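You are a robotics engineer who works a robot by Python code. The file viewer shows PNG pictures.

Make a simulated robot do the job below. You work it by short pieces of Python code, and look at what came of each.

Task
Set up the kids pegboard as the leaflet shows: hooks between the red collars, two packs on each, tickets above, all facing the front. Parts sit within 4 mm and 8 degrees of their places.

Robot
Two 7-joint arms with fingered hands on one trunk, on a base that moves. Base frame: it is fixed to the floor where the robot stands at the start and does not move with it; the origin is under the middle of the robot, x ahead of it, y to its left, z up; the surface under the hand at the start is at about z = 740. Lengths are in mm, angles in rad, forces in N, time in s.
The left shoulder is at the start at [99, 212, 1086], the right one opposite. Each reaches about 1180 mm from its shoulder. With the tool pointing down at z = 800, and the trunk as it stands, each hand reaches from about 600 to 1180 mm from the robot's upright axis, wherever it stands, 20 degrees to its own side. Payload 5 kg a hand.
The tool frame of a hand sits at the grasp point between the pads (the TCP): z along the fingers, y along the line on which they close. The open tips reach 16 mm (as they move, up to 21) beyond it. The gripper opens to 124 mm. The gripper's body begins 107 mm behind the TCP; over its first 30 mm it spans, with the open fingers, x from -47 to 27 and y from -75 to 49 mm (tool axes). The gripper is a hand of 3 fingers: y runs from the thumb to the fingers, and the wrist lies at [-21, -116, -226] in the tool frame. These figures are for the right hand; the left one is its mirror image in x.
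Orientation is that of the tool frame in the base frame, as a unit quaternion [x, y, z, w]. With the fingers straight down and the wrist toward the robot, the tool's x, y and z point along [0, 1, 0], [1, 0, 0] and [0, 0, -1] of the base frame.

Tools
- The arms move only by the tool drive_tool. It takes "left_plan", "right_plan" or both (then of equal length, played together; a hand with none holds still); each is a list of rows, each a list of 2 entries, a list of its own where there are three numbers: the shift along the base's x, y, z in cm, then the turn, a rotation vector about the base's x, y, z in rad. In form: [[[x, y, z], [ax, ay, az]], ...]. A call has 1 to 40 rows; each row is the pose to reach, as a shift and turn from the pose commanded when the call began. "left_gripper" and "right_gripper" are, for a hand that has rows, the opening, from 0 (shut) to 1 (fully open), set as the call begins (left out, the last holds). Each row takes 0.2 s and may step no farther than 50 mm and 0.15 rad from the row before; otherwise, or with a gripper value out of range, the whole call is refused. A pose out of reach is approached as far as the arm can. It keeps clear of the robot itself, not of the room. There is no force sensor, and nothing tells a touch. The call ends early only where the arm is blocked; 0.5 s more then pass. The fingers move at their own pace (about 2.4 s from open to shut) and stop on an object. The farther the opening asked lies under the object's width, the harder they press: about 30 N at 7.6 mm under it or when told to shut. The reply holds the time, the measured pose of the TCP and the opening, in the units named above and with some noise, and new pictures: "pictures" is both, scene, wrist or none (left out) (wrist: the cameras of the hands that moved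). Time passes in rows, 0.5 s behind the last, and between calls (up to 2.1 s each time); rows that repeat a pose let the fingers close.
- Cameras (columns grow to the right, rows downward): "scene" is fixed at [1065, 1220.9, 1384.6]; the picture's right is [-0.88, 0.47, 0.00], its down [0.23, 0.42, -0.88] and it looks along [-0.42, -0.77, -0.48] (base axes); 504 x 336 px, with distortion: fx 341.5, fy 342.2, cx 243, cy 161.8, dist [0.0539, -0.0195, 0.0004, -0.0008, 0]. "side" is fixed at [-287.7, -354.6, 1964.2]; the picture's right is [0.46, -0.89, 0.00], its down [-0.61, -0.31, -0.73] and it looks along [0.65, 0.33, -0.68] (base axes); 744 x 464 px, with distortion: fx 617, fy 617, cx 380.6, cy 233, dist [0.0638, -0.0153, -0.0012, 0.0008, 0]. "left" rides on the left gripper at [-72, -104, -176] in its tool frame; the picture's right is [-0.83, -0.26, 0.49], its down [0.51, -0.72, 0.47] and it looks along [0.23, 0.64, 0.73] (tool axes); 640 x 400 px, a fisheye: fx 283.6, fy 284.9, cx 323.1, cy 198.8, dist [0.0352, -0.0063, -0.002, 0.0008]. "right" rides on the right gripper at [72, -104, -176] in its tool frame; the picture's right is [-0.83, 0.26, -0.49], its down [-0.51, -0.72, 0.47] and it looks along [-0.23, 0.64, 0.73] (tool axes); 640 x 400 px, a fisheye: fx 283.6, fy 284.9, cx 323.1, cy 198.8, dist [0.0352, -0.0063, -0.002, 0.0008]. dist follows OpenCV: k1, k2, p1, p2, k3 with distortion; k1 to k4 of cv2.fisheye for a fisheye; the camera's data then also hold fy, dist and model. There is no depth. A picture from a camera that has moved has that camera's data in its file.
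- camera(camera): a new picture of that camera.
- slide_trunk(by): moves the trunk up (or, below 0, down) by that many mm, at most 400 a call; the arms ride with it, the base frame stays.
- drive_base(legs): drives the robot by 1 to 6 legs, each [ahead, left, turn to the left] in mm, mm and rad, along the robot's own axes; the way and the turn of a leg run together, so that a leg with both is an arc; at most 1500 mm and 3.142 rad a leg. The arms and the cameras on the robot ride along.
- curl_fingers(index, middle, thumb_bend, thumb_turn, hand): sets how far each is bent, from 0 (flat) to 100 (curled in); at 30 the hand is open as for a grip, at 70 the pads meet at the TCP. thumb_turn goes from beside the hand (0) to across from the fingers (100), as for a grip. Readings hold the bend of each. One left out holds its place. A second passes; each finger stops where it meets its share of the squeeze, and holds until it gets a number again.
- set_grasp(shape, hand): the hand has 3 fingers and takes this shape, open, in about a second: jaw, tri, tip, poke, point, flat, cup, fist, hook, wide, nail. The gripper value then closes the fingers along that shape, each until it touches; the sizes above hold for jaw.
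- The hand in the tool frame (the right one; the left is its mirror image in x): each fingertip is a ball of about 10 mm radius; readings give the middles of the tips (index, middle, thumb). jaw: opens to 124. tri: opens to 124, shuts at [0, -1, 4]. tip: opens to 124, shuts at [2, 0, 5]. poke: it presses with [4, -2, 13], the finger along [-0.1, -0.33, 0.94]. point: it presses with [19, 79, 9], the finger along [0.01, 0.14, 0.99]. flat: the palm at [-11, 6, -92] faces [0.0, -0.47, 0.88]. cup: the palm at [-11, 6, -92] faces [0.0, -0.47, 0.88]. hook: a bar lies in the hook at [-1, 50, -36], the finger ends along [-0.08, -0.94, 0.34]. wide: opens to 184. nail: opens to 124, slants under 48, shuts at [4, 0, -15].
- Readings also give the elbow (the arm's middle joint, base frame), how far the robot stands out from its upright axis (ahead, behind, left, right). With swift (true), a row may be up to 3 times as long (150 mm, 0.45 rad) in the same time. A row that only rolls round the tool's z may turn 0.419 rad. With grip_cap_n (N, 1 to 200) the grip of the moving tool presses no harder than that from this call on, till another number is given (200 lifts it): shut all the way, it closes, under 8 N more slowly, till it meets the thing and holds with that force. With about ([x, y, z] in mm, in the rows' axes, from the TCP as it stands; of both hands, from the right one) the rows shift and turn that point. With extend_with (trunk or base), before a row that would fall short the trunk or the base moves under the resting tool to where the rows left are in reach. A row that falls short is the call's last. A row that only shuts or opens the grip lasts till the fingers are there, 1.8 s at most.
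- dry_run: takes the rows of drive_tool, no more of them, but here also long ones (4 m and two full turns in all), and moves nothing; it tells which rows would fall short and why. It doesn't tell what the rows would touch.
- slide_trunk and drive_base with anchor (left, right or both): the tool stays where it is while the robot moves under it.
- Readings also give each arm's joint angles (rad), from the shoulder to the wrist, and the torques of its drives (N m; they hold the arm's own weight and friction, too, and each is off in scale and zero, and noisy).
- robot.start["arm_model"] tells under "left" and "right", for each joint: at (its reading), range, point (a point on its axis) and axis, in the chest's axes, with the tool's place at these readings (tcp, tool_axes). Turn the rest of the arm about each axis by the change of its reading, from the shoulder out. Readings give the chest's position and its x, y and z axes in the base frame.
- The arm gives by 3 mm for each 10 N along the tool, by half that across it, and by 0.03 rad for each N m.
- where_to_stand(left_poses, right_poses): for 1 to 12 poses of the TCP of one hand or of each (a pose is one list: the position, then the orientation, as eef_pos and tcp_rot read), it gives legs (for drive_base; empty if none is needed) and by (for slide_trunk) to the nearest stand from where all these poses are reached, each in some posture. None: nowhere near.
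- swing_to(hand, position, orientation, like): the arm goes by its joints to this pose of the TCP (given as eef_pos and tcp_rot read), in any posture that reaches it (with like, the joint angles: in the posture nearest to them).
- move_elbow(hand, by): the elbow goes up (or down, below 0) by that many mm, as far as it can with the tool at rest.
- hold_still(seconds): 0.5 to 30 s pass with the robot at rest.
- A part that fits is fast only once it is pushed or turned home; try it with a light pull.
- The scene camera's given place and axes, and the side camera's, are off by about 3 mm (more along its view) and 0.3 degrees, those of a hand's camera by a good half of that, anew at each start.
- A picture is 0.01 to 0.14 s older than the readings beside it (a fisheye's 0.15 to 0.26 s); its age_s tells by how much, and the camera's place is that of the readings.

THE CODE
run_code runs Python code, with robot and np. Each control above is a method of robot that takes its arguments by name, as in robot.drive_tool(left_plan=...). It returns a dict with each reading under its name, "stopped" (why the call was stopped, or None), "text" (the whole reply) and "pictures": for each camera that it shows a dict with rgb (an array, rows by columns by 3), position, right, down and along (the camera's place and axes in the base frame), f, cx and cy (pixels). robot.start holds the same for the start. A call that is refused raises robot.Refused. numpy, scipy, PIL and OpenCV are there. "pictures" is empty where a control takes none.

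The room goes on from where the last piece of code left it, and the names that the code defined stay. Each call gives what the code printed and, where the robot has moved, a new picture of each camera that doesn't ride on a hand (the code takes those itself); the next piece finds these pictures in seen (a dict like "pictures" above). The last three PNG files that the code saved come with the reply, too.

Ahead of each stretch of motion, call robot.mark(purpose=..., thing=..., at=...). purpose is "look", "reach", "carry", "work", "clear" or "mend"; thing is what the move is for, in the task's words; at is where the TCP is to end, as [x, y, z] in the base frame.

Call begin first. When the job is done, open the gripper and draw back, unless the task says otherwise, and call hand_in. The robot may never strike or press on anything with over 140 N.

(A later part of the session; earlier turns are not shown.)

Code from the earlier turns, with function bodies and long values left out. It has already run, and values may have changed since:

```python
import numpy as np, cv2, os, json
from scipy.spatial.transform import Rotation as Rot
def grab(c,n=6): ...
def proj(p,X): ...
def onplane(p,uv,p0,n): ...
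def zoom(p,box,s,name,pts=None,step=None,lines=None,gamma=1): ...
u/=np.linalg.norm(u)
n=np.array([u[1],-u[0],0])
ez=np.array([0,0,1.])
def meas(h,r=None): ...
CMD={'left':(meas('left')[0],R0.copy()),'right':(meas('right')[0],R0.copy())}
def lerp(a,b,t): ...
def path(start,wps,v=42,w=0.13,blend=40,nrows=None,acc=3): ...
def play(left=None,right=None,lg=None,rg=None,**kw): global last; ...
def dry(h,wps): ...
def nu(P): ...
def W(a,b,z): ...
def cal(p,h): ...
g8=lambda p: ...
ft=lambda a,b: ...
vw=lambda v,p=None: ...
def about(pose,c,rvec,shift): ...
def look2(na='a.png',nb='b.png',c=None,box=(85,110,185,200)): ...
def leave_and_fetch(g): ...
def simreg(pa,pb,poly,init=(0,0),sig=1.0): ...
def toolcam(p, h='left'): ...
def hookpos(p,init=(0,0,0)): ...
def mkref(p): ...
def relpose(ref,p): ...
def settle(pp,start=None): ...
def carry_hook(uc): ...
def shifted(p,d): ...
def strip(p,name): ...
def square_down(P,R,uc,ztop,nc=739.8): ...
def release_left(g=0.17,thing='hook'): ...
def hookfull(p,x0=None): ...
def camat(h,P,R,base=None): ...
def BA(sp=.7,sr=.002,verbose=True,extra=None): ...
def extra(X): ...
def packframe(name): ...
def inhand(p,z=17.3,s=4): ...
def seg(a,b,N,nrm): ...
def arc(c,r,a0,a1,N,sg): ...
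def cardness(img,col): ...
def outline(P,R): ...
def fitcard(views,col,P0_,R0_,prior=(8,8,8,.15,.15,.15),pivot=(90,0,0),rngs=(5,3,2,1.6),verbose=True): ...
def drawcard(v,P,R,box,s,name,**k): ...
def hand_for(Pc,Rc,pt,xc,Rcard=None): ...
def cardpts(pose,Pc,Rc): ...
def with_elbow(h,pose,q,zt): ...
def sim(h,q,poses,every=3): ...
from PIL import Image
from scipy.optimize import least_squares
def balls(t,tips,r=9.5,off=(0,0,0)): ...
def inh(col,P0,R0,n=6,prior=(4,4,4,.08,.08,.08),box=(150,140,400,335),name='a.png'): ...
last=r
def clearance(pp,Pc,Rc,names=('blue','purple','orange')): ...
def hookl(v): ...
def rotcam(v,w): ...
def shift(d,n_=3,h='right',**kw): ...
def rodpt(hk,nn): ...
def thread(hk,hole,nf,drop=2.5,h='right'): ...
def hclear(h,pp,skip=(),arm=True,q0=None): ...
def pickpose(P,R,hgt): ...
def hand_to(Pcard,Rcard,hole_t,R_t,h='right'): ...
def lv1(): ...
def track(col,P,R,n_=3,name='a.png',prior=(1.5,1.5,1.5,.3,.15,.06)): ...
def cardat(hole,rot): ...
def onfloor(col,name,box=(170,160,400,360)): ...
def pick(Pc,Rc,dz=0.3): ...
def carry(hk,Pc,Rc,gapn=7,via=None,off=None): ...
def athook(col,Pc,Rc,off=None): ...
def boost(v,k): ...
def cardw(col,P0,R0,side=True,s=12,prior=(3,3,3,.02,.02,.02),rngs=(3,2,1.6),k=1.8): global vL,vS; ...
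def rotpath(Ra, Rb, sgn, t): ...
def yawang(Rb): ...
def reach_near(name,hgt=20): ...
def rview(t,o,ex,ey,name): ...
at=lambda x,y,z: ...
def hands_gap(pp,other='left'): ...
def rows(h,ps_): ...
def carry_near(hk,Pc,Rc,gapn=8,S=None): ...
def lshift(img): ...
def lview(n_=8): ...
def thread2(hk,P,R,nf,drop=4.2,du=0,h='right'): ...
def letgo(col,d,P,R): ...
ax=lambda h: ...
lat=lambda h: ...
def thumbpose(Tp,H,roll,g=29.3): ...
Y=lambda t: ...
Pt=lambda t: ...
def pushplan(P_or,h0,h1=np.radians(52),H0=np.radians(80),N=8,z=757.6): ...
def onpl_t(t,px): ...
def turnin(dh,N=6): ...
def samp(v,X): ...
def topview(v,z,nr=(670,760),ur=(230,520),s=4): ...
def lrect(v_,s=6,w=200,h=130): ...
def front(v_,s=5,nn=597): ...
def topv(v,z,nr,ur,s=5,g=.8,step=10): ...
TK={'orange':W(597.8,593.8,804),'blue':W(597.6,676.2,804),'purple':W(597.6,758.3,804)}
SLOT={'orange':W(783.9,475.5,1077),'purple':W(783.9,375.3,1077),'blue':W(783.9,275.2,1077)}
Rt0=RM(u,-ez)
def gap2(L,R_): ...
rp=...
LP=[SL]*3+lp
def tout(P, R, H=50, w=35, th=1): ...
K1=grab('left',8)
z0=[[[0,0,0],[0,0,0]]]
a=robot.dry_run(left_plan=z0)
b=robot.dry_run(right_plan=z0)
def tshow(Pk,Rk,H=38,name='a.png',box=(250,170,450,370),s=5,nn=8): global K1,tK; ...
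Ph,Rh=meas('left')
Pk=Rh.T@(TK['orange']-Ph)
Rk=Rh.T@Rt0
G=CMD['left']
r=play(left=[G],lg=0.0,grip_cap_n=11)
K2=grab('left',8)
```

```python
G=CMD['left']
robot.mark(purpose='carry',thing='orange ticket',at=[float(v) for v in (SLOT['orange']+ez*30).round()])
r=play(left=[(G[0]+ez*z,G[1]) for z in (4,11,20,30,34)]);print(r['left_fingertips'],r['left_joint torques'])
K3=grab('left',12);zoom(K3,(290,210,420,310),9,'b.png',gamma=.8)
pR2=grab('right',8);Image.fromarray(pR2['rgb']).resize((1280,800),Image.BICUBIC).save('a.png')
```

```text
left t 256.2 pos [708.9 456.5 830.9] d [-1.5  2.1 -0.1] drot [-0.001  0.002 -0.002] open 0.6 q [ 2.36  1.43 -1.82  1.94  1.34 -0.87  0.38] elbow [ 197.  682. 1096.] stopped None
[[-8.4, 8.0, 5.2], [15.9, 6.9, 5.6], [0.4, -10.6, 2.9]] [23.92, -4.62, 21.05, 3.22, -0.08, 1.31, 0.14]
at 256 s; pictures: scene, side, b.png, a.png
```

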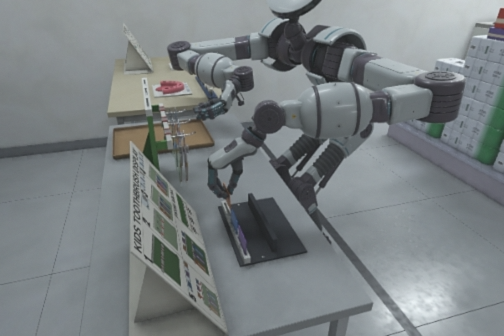

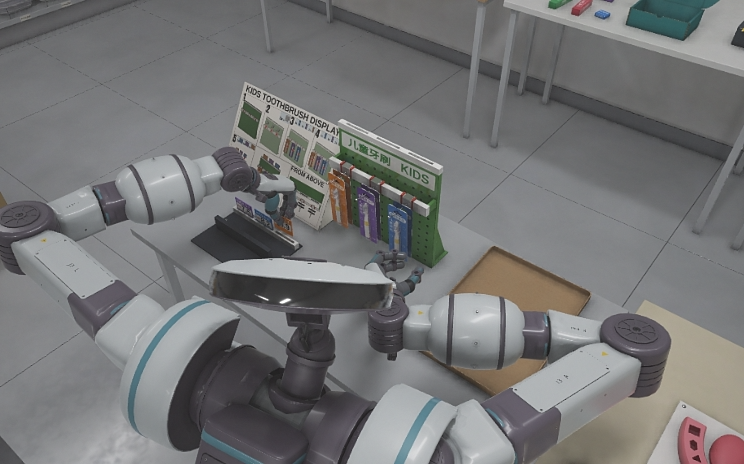

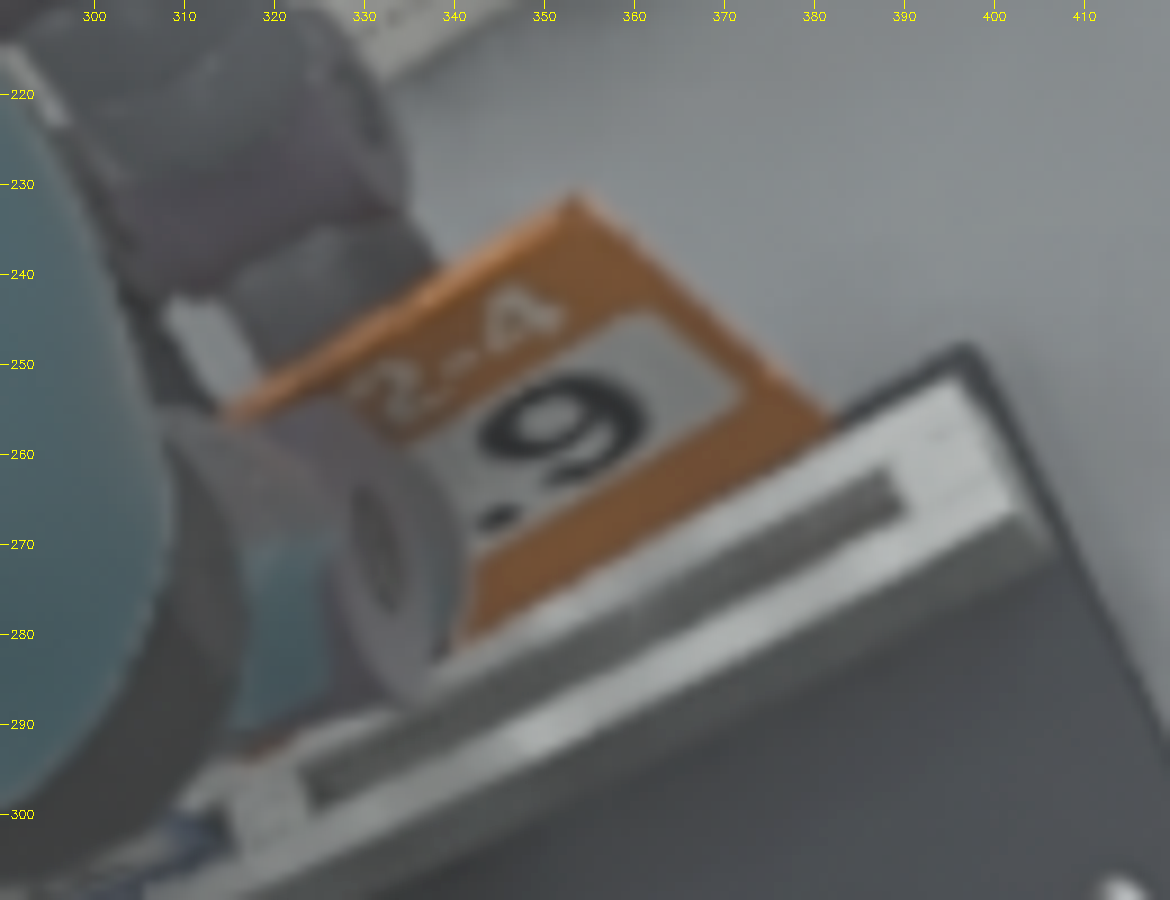

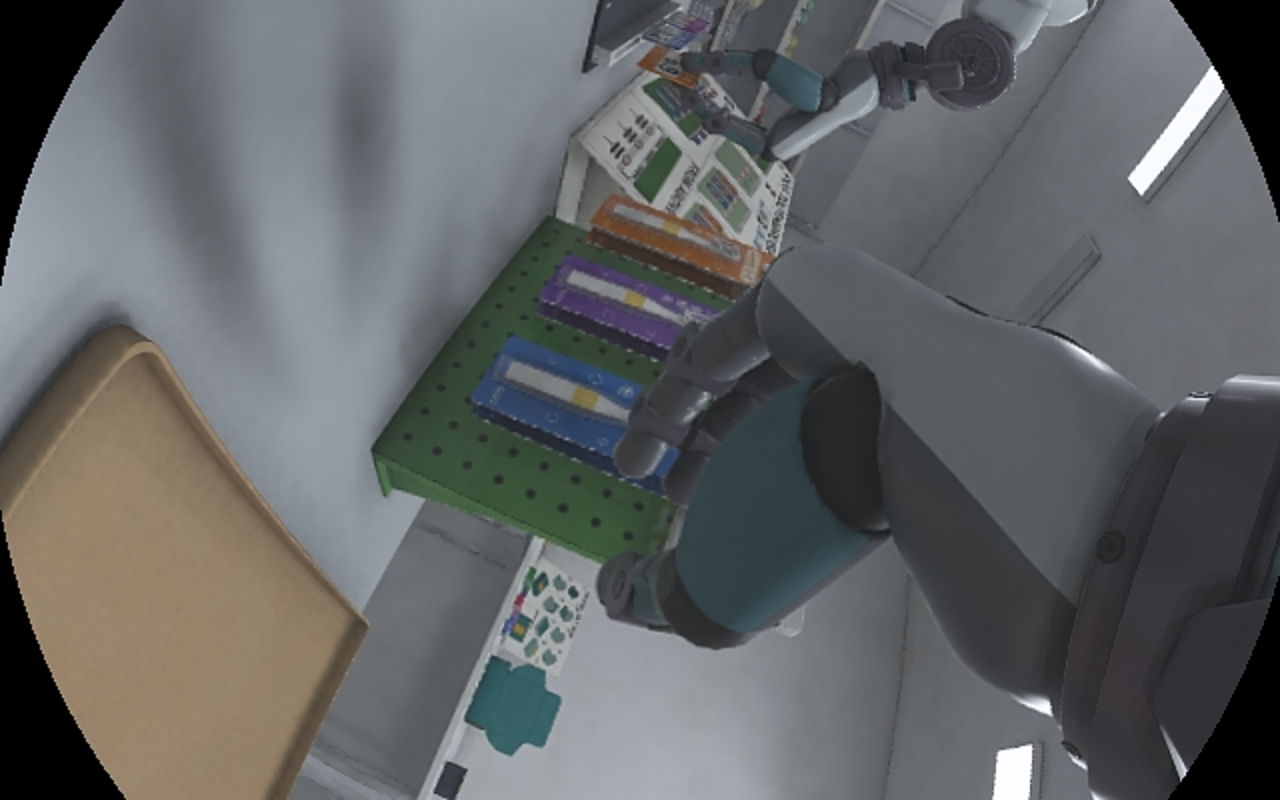

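```python
Ph,Rh=meas('left');t3=toolcam(K3,'left');v3=cal(K3,'left');vR=cal(grab('right',16),'right');vS=cal(grab('side',16),'side');vC=cal(grab('scene',16),'scene')
# ticket pose in tool frame from picked points/lines
def tpose(x): return np.array([0,0,-8.])+x[:3],Rot.from_rotvec(x[3:6]).as_matrix()
def line_d(v,A,B,px):
    a,b=proj(v,np.array([A,B]));d=(b-a)/np.linalg.norm(b-a);e=np.array(px)-a;return e[0]*d[1]-e[1]*d[0]
def res3(x,H):
    P,R=tpose(x);X=lambda *a:P+R@np.array(a,float)
    r_=list(proj(t3,np.array([X(-35,-1,0)]))[0]-[353.7,232.3])+list(proj(t3,np.array([X(-35,-1,H)]))[0]-[382.5,257.0])
    r_+=[line_d(t3,X(-35,-1,0),X(5,-1,0),(320,253.6)),line_d(t3,X(-35,-1,H),X(8,-1,H),(342,281.3)),line_d(t3,X(-35,-1,H),X(35,-1,H),(319,294))]
    r_+=[(R.T@(np.array([0,-1.5,4.])-P))[1]/.7,(R.T@(np.array([0,0,4.])-P))[2]/2-6.1,(R.T@(np.array([0,0,4.])-P))[0]/3+2.5/3]
    return np.array(r_)
for H in (46,48,50,52,54):
    s=least_squares(res3,np.zeros(6),args=(H,),x_scale=[1,1,1,.01,.01,.01]);print(H,s.x[:3].round(1),np.degrees(s.x[3:]).round(1),round(s.cost,2))
s=least_squares(res3,np.zeros(6),args=(50,),x_scale=[1,1,1,.01,.01,.01]);Pk,Rk=tpose(s.x)
Pw_=Ph+Rh@(Pk+[-2.5,1.5,0]);Rw_=Rh@Rk
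c=proj(vR,Pw_[None])[0];zoom(vR,(c[0]-50,c[1]-35,c[0]+25,c[1]+25),14,'a.png',lines=[proj(vR,L) for L in tout(Pw_,Rw_,50)],gamma=.7)
c=proj(vS,Pw_[None])[0];zoom(vS,(c[0]-30,c[1]-20,c[0]+30,c[1]+35),14,'b.png',lines=[proj(vS,L) for L in tout(Pw_,Rw_,50)],gamma=.7)
c=proj(vC,Pw_[None])[0];zoom(vC,(c[0]-25,c[1]-20,c[0]+25,c[1]+35),14,'c.png',lines=[proj(vC,L) for L in tout(Pw_,Rw_,50)],gamma=.7)
```

```text
46 [2.8 0.  0.3] [ 7.9 -4.7 -0.8] 0.09
48 [ 2.8 -0.2 -0.1] [ 6.3 -4.1 -1.2] 0.04
50 [ 2.8 -0.5 -0.4] [ 4.8 -3.5 -1.6] 0.04
52 [ 2.9 -0.7 -0.8] [ 3.5 -3.  -2. ] 0.1
54 [ 2.9 -0.9 -1.1] [ 2.3 -2.5 -2.3] 0.19
at 256 s; pictures: a.png, b.png, c.png
```

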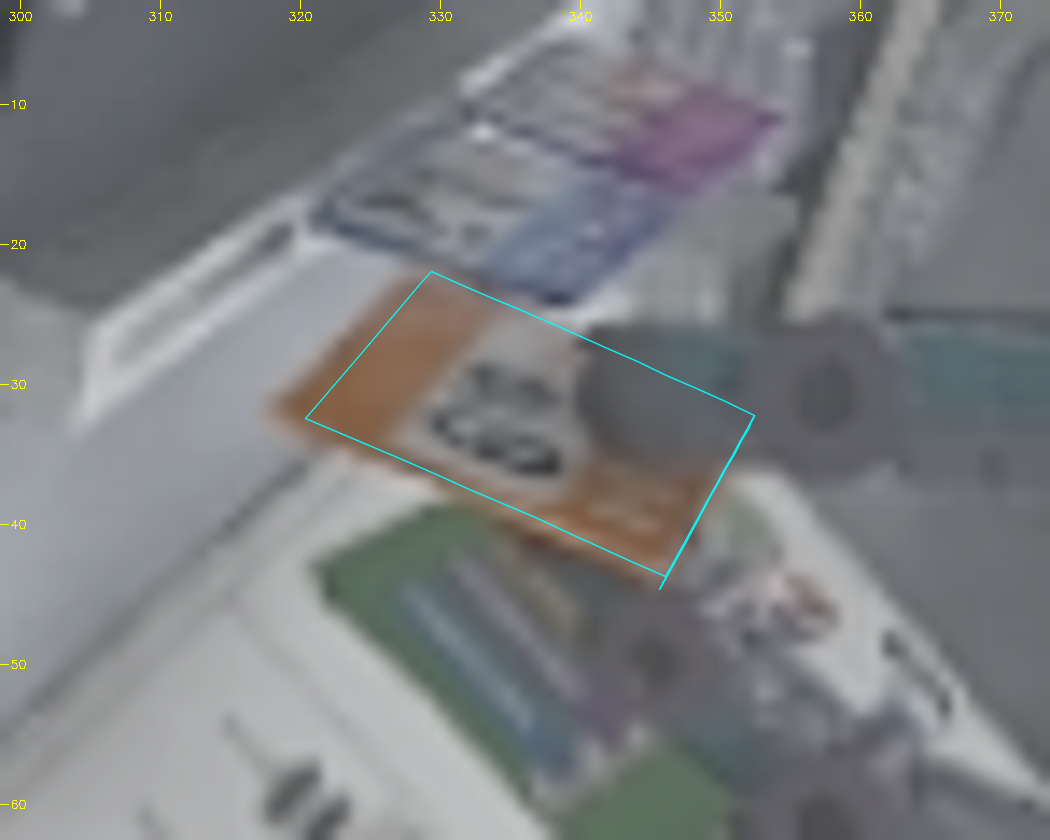

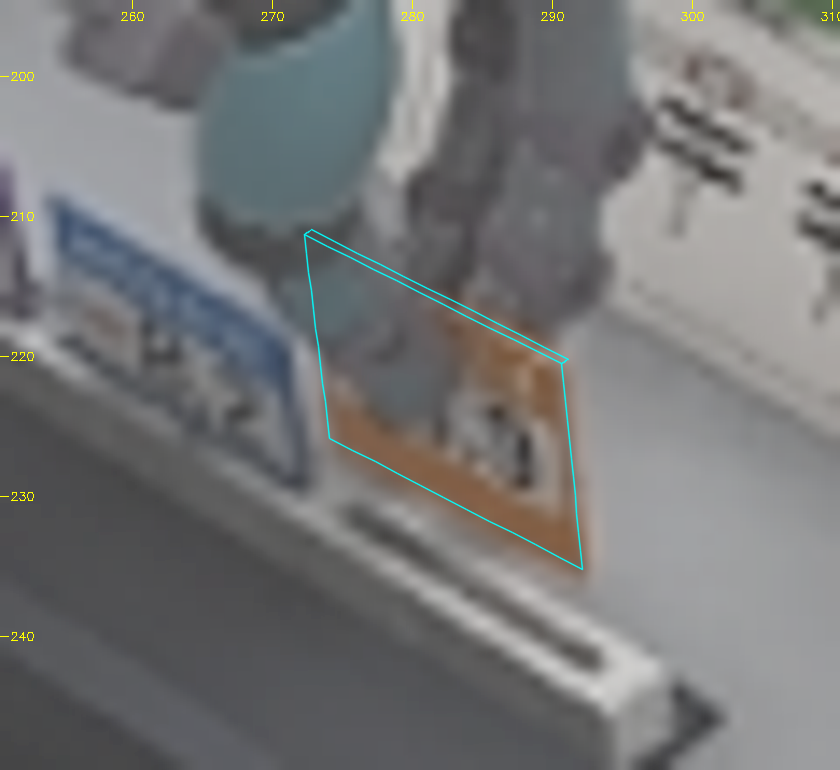

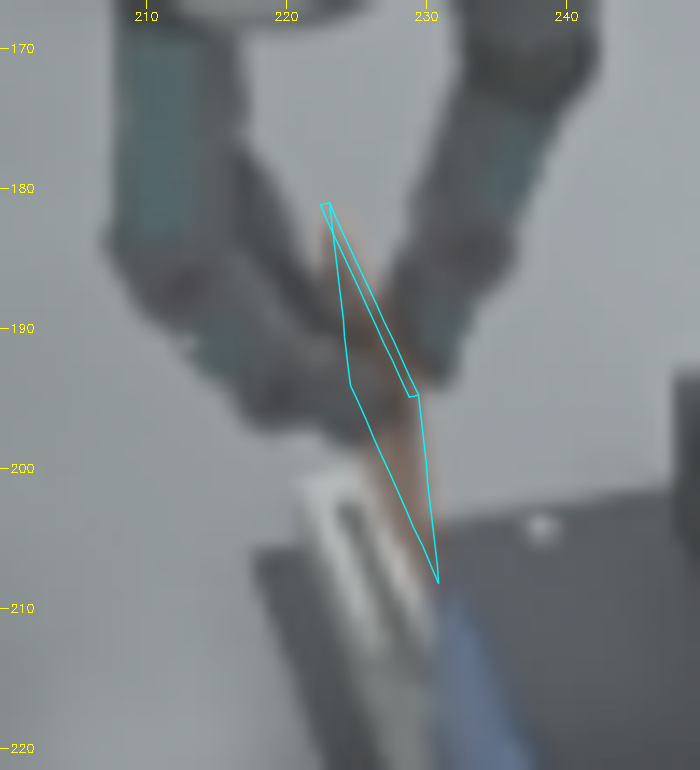

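```python
HT=54.
s=least_squares(res3,np.zeros(6),args=(HT,),x_scale=[1,1,1,.01,.01,.01]);Pk,Rk=tpose(s.x)
OFL=np.array([-2.6,1.7,0])
def hand_ticket(Pk,Rk,B,R=Rt0):
    # hand pose that puts the ticket's bottom centre at B with ticket axes R
    Rh=R@Rk.T;return (B-Rh@(Pk+OFL+Rk@[0,0,HT]),Rh)
def tcarry(col,Pk,Rk,hov=8):
    S=CMD['left'];pre=hand_ticket(Pk,Rk,SLOT[col]+ez*hov);su,pu=S[0]@u,pre[0]@u
    w0=(W(S[0]@n,su,S[0][2]+25),S[1])
    w1=(W(690,pu+(su-pu)*.25,1150),lerp(S,pre,.8)[1])
    w2=(pre[0]+W(-4,0,22),pre[1])
    return settle(path(S,[w0,w1,w2,pre],v=44,w=.12,blend=[25,90,16])),pre
pp,pre=tcarry('orange',Pk,Rk)
print(len(pp),hclear('left',pp)[0])
for p_ in pp: print(nu(p_[0]),'bottom',nu(p_[0]+p_[1]@(Pk+OFL+Rk@[0,0,HT])))
r=dry('left',pp)
```

```text
14 {'board': (38, 13, 'hand'), 'rail': (33, 3, 'hand'), 'rack': (25, 0, 'hand'), 'packs orange': (27, 4, 'hand')}
[598.8 593.8 845.1] bottom [597.5 591.6 800.3]
[603.9 588.8 872.2] bottom [602.7 586.8 827.4]
[615.9 577.2 911. ] bottom [614.8 575.4 866.2]
[627.9 565.6 949.7] bottom [627.  563.9 904.9]
[639.9 553.9 988.5] bottom [639.2 552.5 943.6]
[ 651.9  542.2 1027.2] bottom [651.4 541.  982.3]
[ 663.9  530.5 1065.9] bottom [ 663.6  529.5 1021.1]
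[ 678.4  518.3 1103.6] bottom [ 678.3  517.5 1058.7]
[ 701.   504.4 1136.2] bottom [ 701.1  503.8 1091.3]
[ 736.6  489.8 1151. ] bottom [ 736.9  489.5 1106.1]
[ 766.7  479.9 1151.5] bottom [ 767.1  479.7 1106.6]
[ 781.6  475.7 1140.2] bottom [ 782.   475.5 1095.4]
[ 783.3  475.7 1130.9] bottom [ 783.7  475.5 1086. ]
[ 783.5  475.7 1129.9] bottom [ 783.9  475.5 1085. ]
every row is in reach
left fingertips at the last pose, as now bent (base frame): [[871.0, 290.0, 1126.0], [876.0, 315.0, 1126.0], [856.0, 303.0, 1126.0]]
at 256 s; pictures: scene, side
```

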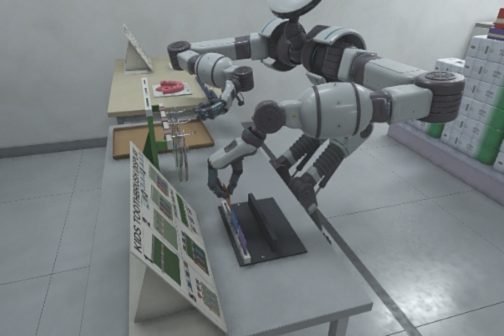

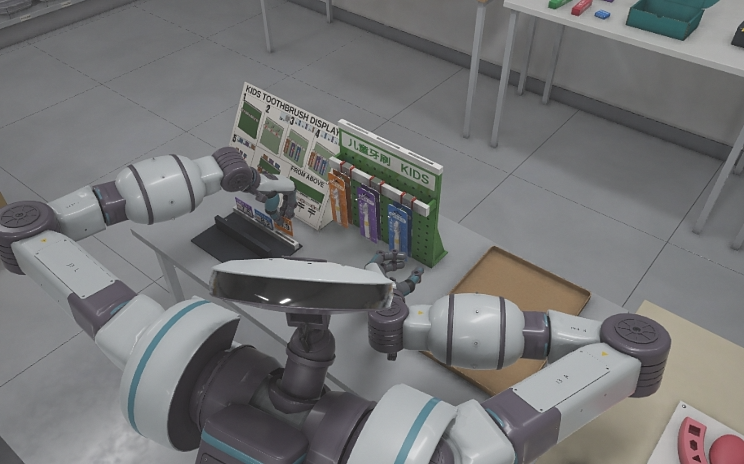

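```python
r=play(left=pp);print(r['left_fingertips'])
def slotlines(c,w=36,d=3.15):
    seg=lambda L:np.vstack([np.linspace(a,b,12) for a,b in zip(L[:-1],L[1:])])
    return [seg([c+u*a+n*b for a,b in((-w,-d),(w,-d),(w,d),(-w,d),(-w,-d))])]
def atslot(col,Pk,Rk):
    global K4,t4,v4,vS
    K4=grab('left',16);t4=toolcam(K4,'left');v4=cal(K4,'left');vS=cal(grab('side',16),'side')
    zoom(t4,(295,215,410,310),10,'a.png',lines=[proj(t4,L) for L in tout(Pk,Rk,HT)]+[proj(v4,L) for L in slotlines(SLOT[col])],gamma=.9)
    zoom(t4,(295,215,410,310),10,'c.png',gamma=.9)
    Ph,Rh=meas('left');Pw_=Ph+Rh@(Pk+OFL);Rw_=Rh@Rk;print('bottom',nu(Pw_+Rw_[:,2]*HT))
    c=proj(vS,SLOT[col][None])[0];zoom(vS,(c[0]-30,c[1]-38,c[0]+30,c[1]+18),14,'b.png',lines=[proj(vS,L) for L in tout(Pw_,Rw_,HT)+slotlines(SLOT[col])],gamma=.9)
atslot('orange',Pk,Rk)
```

```text
left t 259.5 pos [ 866.6  300.7 1129.2] d [ 0.6  0.6 -0.7] drot [-0.001 -0.002 -0.002] open 0.7 q [ 2.61  0.92 -1.6   1.53  1.52 -1.25  0.38] elbow [ 393.  572. 1212.] stopped None
[[-8.4, 7.8, 3.7], [15.0, 6.4, 5.0], [0.4, -10.6, 2.9]]
bottom [ 784.4  476.2 1084.3]
at 259 s; pictures: scene, side, a.png, c.png, b.png
```

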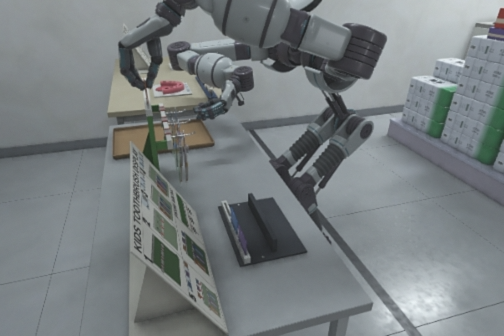

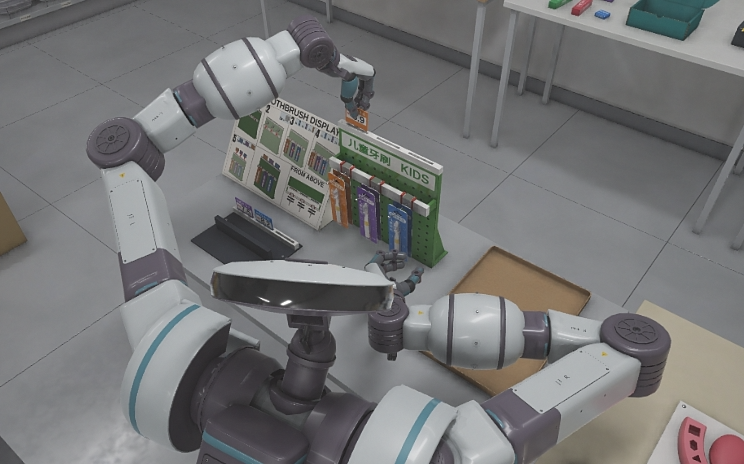

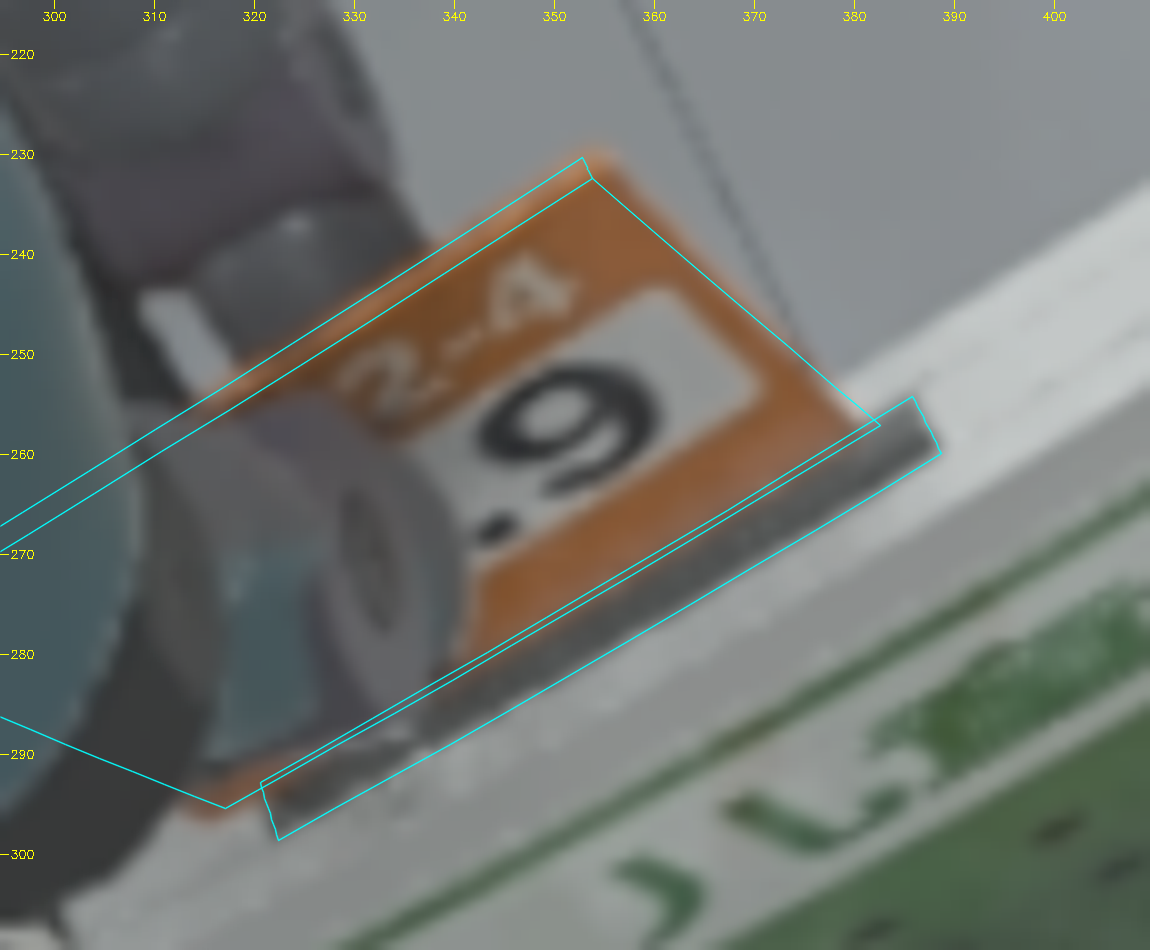

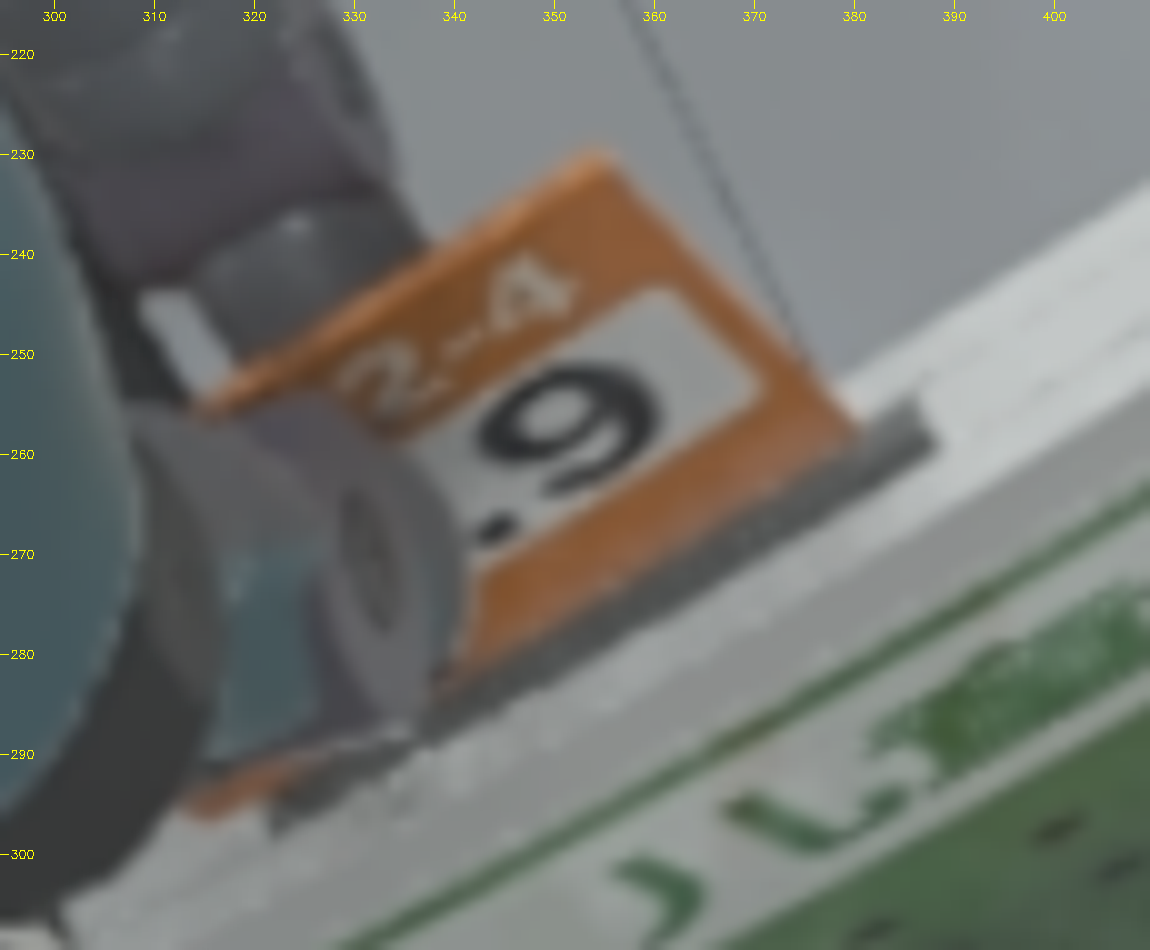

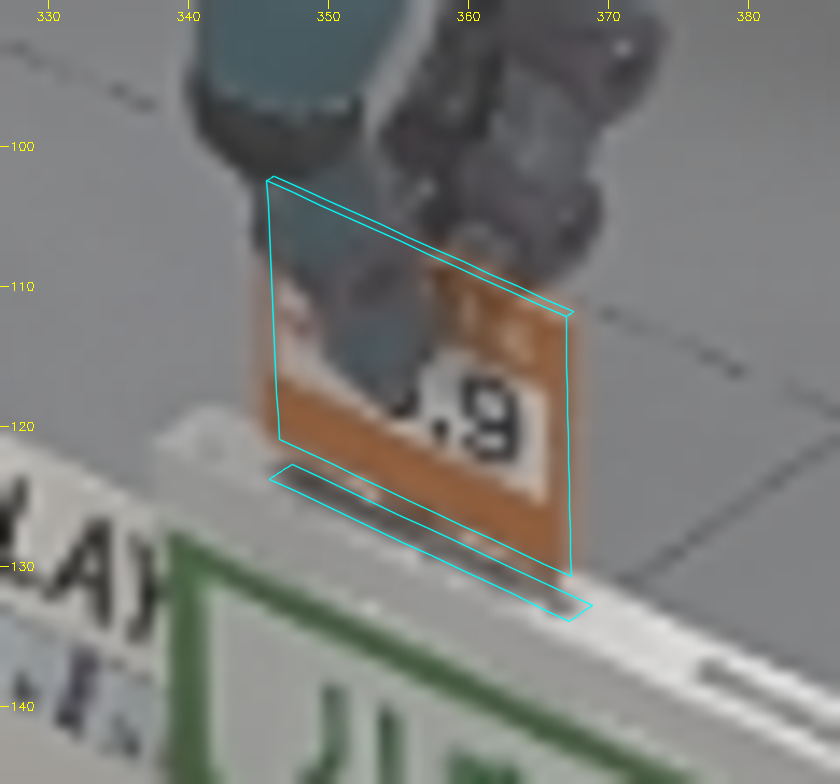

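```python
K4b=grab('left',32);v4=cal(K4b,'left');print(nu(np.array(v4['position'])))
im=np.vstack([topv(v4,978.1,(655,760),(330,520),s=7,g=.8),topv(v4,983,(725,760),(330,520),s=7,g=.8)])
Image.fromarray(im).save('a.png')
def prof(v,z,u0,u1,n0,n1,st=.25):
    N_,U_=np.meshgrid(np.arange(n0,n1,st),np.arange(u0,u1,.5),indexing='ij');X=N_[...,None]*n+U_[...,None]*u+z*ez
    return N_[:,0],samp(v,X).mean(1)
import matplotlib
Image.fromarray(K4b['rgb']).resize((1280,800),Image.BICUBIC).save('b.png')
```

```text
[ 670.7  400.8 1298.9]
Traceback (most recent call last):
  File "code202", line 7, in <module>
    import matplotlib
ModuleNotFoundError: No module named 'matplotlib'
at 259 s; pictures: a.png
```

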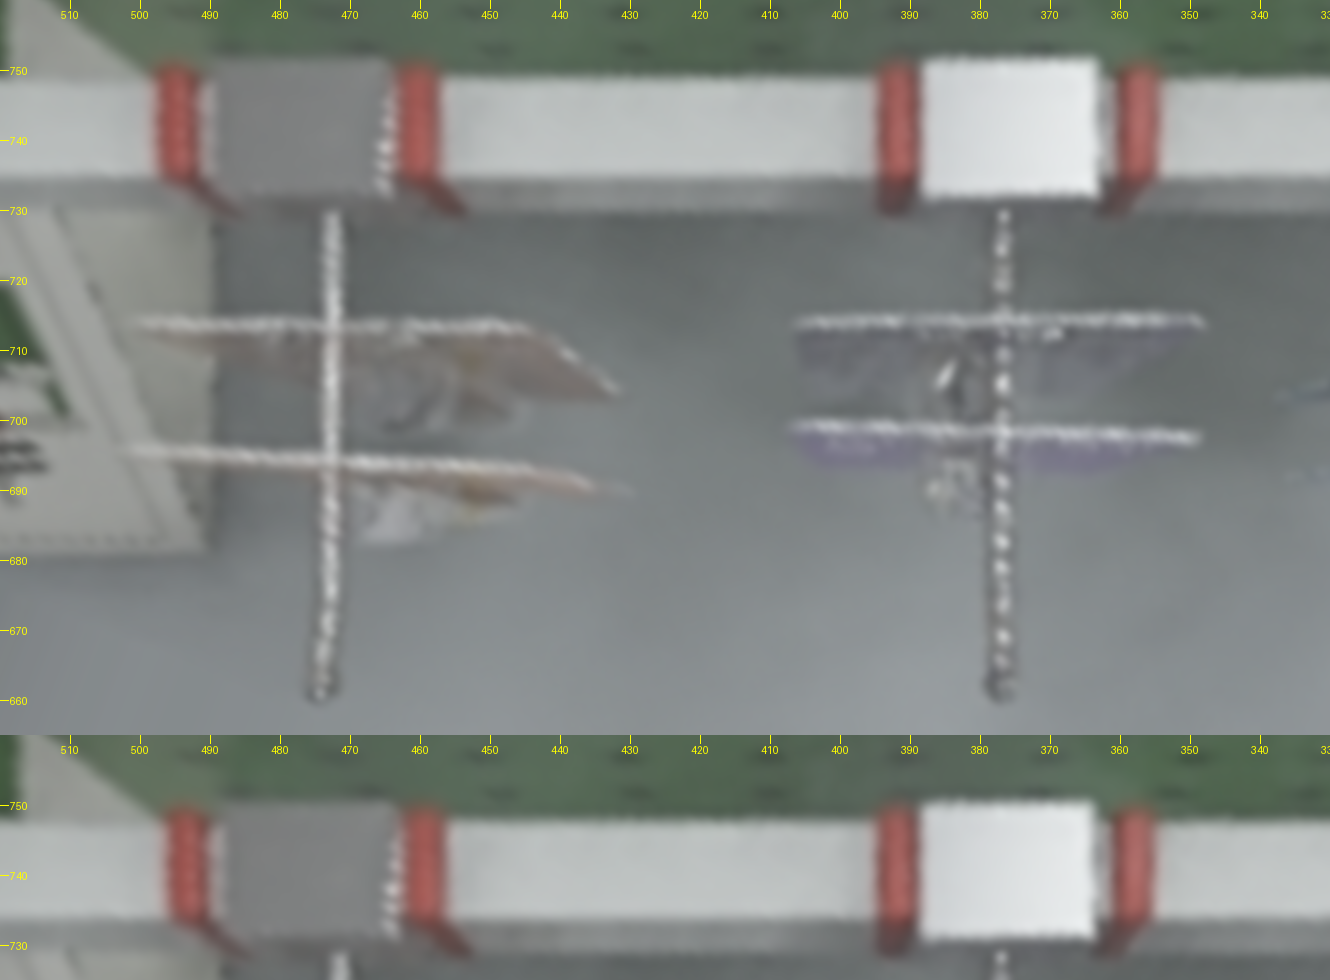

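```python
def tfit(t,pts,lines,prev=(2.8,-8.5),H=HT):
    def f(x):
        P,R=tpose(x);X=lambda *a:P+R@np.array(a,float);r_=[]
        for k,px in pts.items():
            L={'tr':(-35,-1,0),'br':(-35,-1,H),'bl':(35,-1,H)}[k];r_+=list((proj(t,np.array([X(*L)]))[0]-px)/.4)
        for k,px in lines:
            A,B={'top':((-35,-1,0),(5,-1,0)),'bot':((-35,-1,H),(8,-1,H))}[k];r_.append(line_d(t,X(*A),X(*B),px)/.3)
        g=R.T@(np.array([0,-1.5,4.])-P);r_+=[g[1]/.7,(g[2]-(4-prev[1]))/1.5,(g[0]+prev[0])/3]
        return np.array(r_)
    s=least_squares(f,np.zeros(6),x_scale=[1,1,1,.01,.01,.01]);P,R=tpose(s.x)
    print('ticket',P.round(1),np.degrees(s.x[3:]).round(1),'cost',round(s.cost,2),'bottom',(P+R[:,2]*H).round(1));return P,R
def sfit(t,col,pts):
    # slot pose in the tool (camera) frame; corners: rb right-back, rf right-front, lf left-front
    Ph,Rh=meas('left');P0=Rh.T@(SLOT[col]-Ph)-OFL;R0=Rh.T@Rt0
    def pose(x): return P0+x[:3],R0@Rot.from_rotvec([0,0,x[3]]).as_matrix()
    def f(x):
        P,R=pose(x);r_=[]
        for k,px in pts.items():
            L={'rb':(-36,3.15,0),'rf':(-36,-3.15,0),'lf':(36,-3.15,0),'lb':(36,3.15,0)}[k];r_+=list((proj(t,(P+R@np.array(L))[None])[0]-px)/.4)
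        return np.r_[r_,x[:3]/[2,2,1.2],x[3]/.01]
    s=least_squares(f,np.zeros(4),x_scale=[1,1,1,.01]);P,R=pose(s.x);print('slot',P.round(1),'dx',s.x[:3].round(1),round(np.degrees(s.x[3]),1),'cost',round(s.cost,2));return P,R
def rel(Pk,Rk,Ps,Rs):
    for e in (-35,35): print(' corner',e,(Rs.T@(Pk+Rk@[e,0,HT]-Ps)).round(1))
    print(' rot',np.degrees(Rot.from_matrix(Rs.T@Rk).as_rotvec()).round(1))
t4=toolcam(K4b,'left')
Pk,Rk=tfit(t4,{'tr':(355.3,231.6),'br':(380.9,257.9),'bl':(315.2,296.8)},[('top',(318,255)),('bot',(342,281.7))])
Ps,Rs=sfit(t4,'orange',{'rb':(386.2,254.2),'rf':(388.7,259.7),'lf':(322,298.6)})
rel(Pk,Rk,Ps,Rs)
def slot_t(Ps,Rs):
    seg=lambda L:np.vstack([np.linspace(a,b,12) for a,b in zip(L[:-1],L[1:])])
    return [Ps+seg(np.array([[-36,-3.15,0],[36,-3.15,0],[36,3.15,0],[-36,3.15,0],[-36,-3.15,0]]))@Rs.T]
zoom(t4,(305,220,400,305),13,'a.png',lines=[proj(t4,L) for L in tout(Pk,Rk,HT)+slot_t(Ps,Rs)],gamma=.9)
Ph,Rh=meas('left');Rw_=Rh@Rk;Pw_=SLOT['orange']+Rt0@Rs.T@(Pk-Ps)
c=proj(vS,SLOT['orange'][None])[0];zoom(vS,(c[0]-30,c[1]-38,c[0]+30,c[1]+18),14,'b.png',lines=[proj(vS,L) for L in tout(Pw_,Rw_,HT)+slotlines(SLOT['orange'])],gamma=.9)
```

```text
ticket [ 2.1 -0.7 -8.8] [ 2.7  0.2 -3.9] cost 0.74 bottom [ 2.2 -3.2 45.2]
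slot [-1.4 -3.  51.7] dx [-0.8  0.8 -0.4] 0.1 cost 0.66
 corner -35 [-31.7   0.7  -5.1]
 corner 35 [38.2 -1.4 -8.3]
 rot [ 0.2  2.6 -1.7]
at 259 s; pictures: a.png, b.png
```

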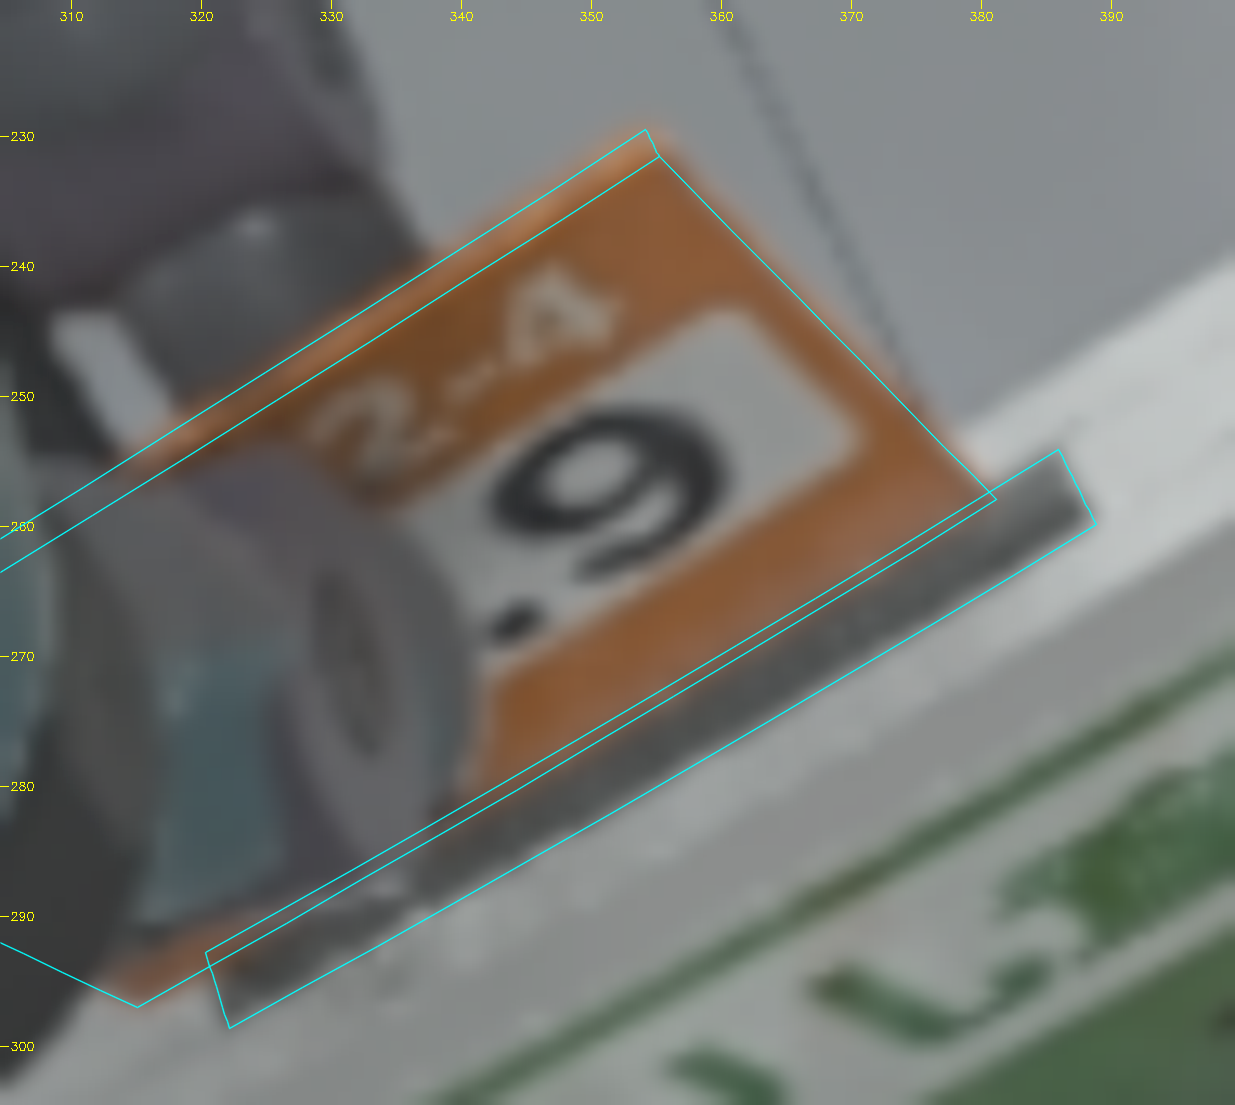

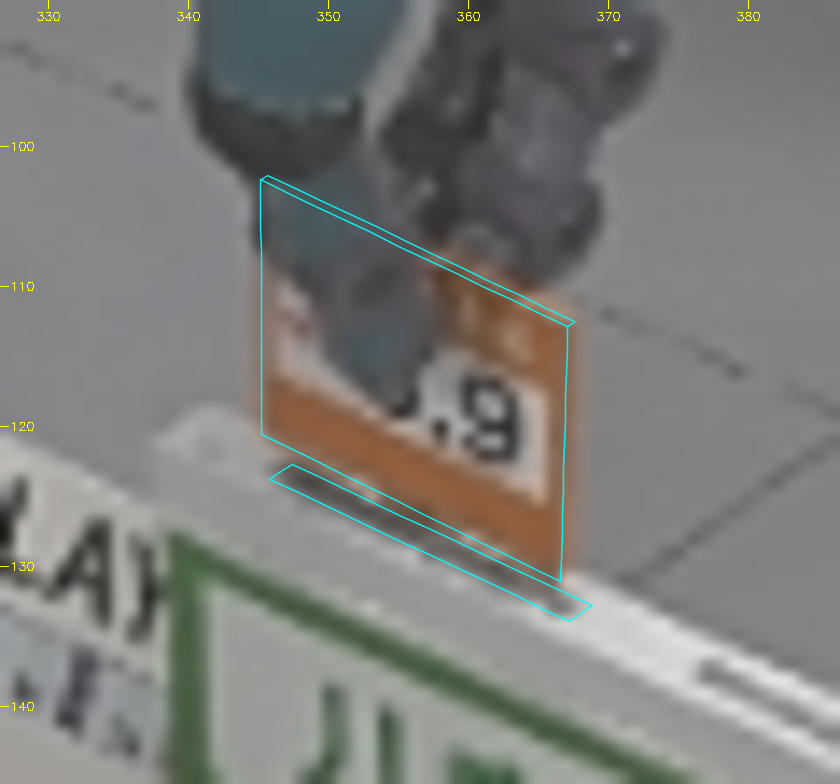

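```python
def tmove(Pk,Rk,Ps,Rs,corner,pos,rot):
    # command that brings the ticket's bottom point (x=corner) to pos in the slot frame with relative rotation rot (deg)
    P0,R0=CMD['left'];Rn=Rs@Rot.from_rotvec(np.radians(rot)).as_matrix();D=Rn@Rk.T
    c=Pk+Rk@np.array([corner,0,HT]);d=Ps+Rs@np.array(pos,float)-D@c
    return (P0+R0@d,R0@D)
pp=[tmove(Pk,Rk,Ps,Rs,-35,p_,r_) for p_,r_ in [((-32.8,.3,-2.5),(0,2.6,-.9)),((-33.5,0,-.3),(0,2.6,-.4)),((-34.5,0,1.3),(0,2.6,-.4)),((-35.4,0,1.9),(0,2.6,-.4)),((-35.5,0,2.0),(0,2.6,-.4))]]
for p_ in pp: print(nu(p_[0]))
r=play(left=pp);print(r['left_fingertips'])
def tlook(Pk,Rk,Ps=None,Rs=None,col=None,nn=16):
    global K4,t4,vS
    K4=grab('left',nn);t4=toolcam(K4,'left');vS=cal(grab('side',nn),'side')
    zoom(t4,(305,220,400,305),13,'a.png',gamma=.9)
    c=proj(vS,SLOT[col][None])[0];zoom(vS,(c[0]-30,c[1]-38,c[0]+30,c[1]+18),14,'b.png',gamma=.9)
tlook(Pk,Rk,col='orange')
```

```text
[ 783.3  474.5 1127.3]
[ 783.3  473.8 1125.1]
[ 783.3  472.8 1123.5]
[ 783.3  471.9 1122.9]
[ 783.3  471.8 1122.8]
left t 260.5 pos [ 865.4  296.9 1122.2] d [ 0.3  0.5 -0.6] drot [0.001 0.004 0.004] open 0.7 q [ 2.6   0.92 -1.6   1.54  1.52 -1.24  0.38] elbow [ 391.  571. 1204.] stopped None
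[[-8.4, 7.8, 3.7], [15.0, 6.4, 5.0], [0.4, -10.6, 2.9]]
at 261 s; pictures: scene, side, a.png, b.png
```

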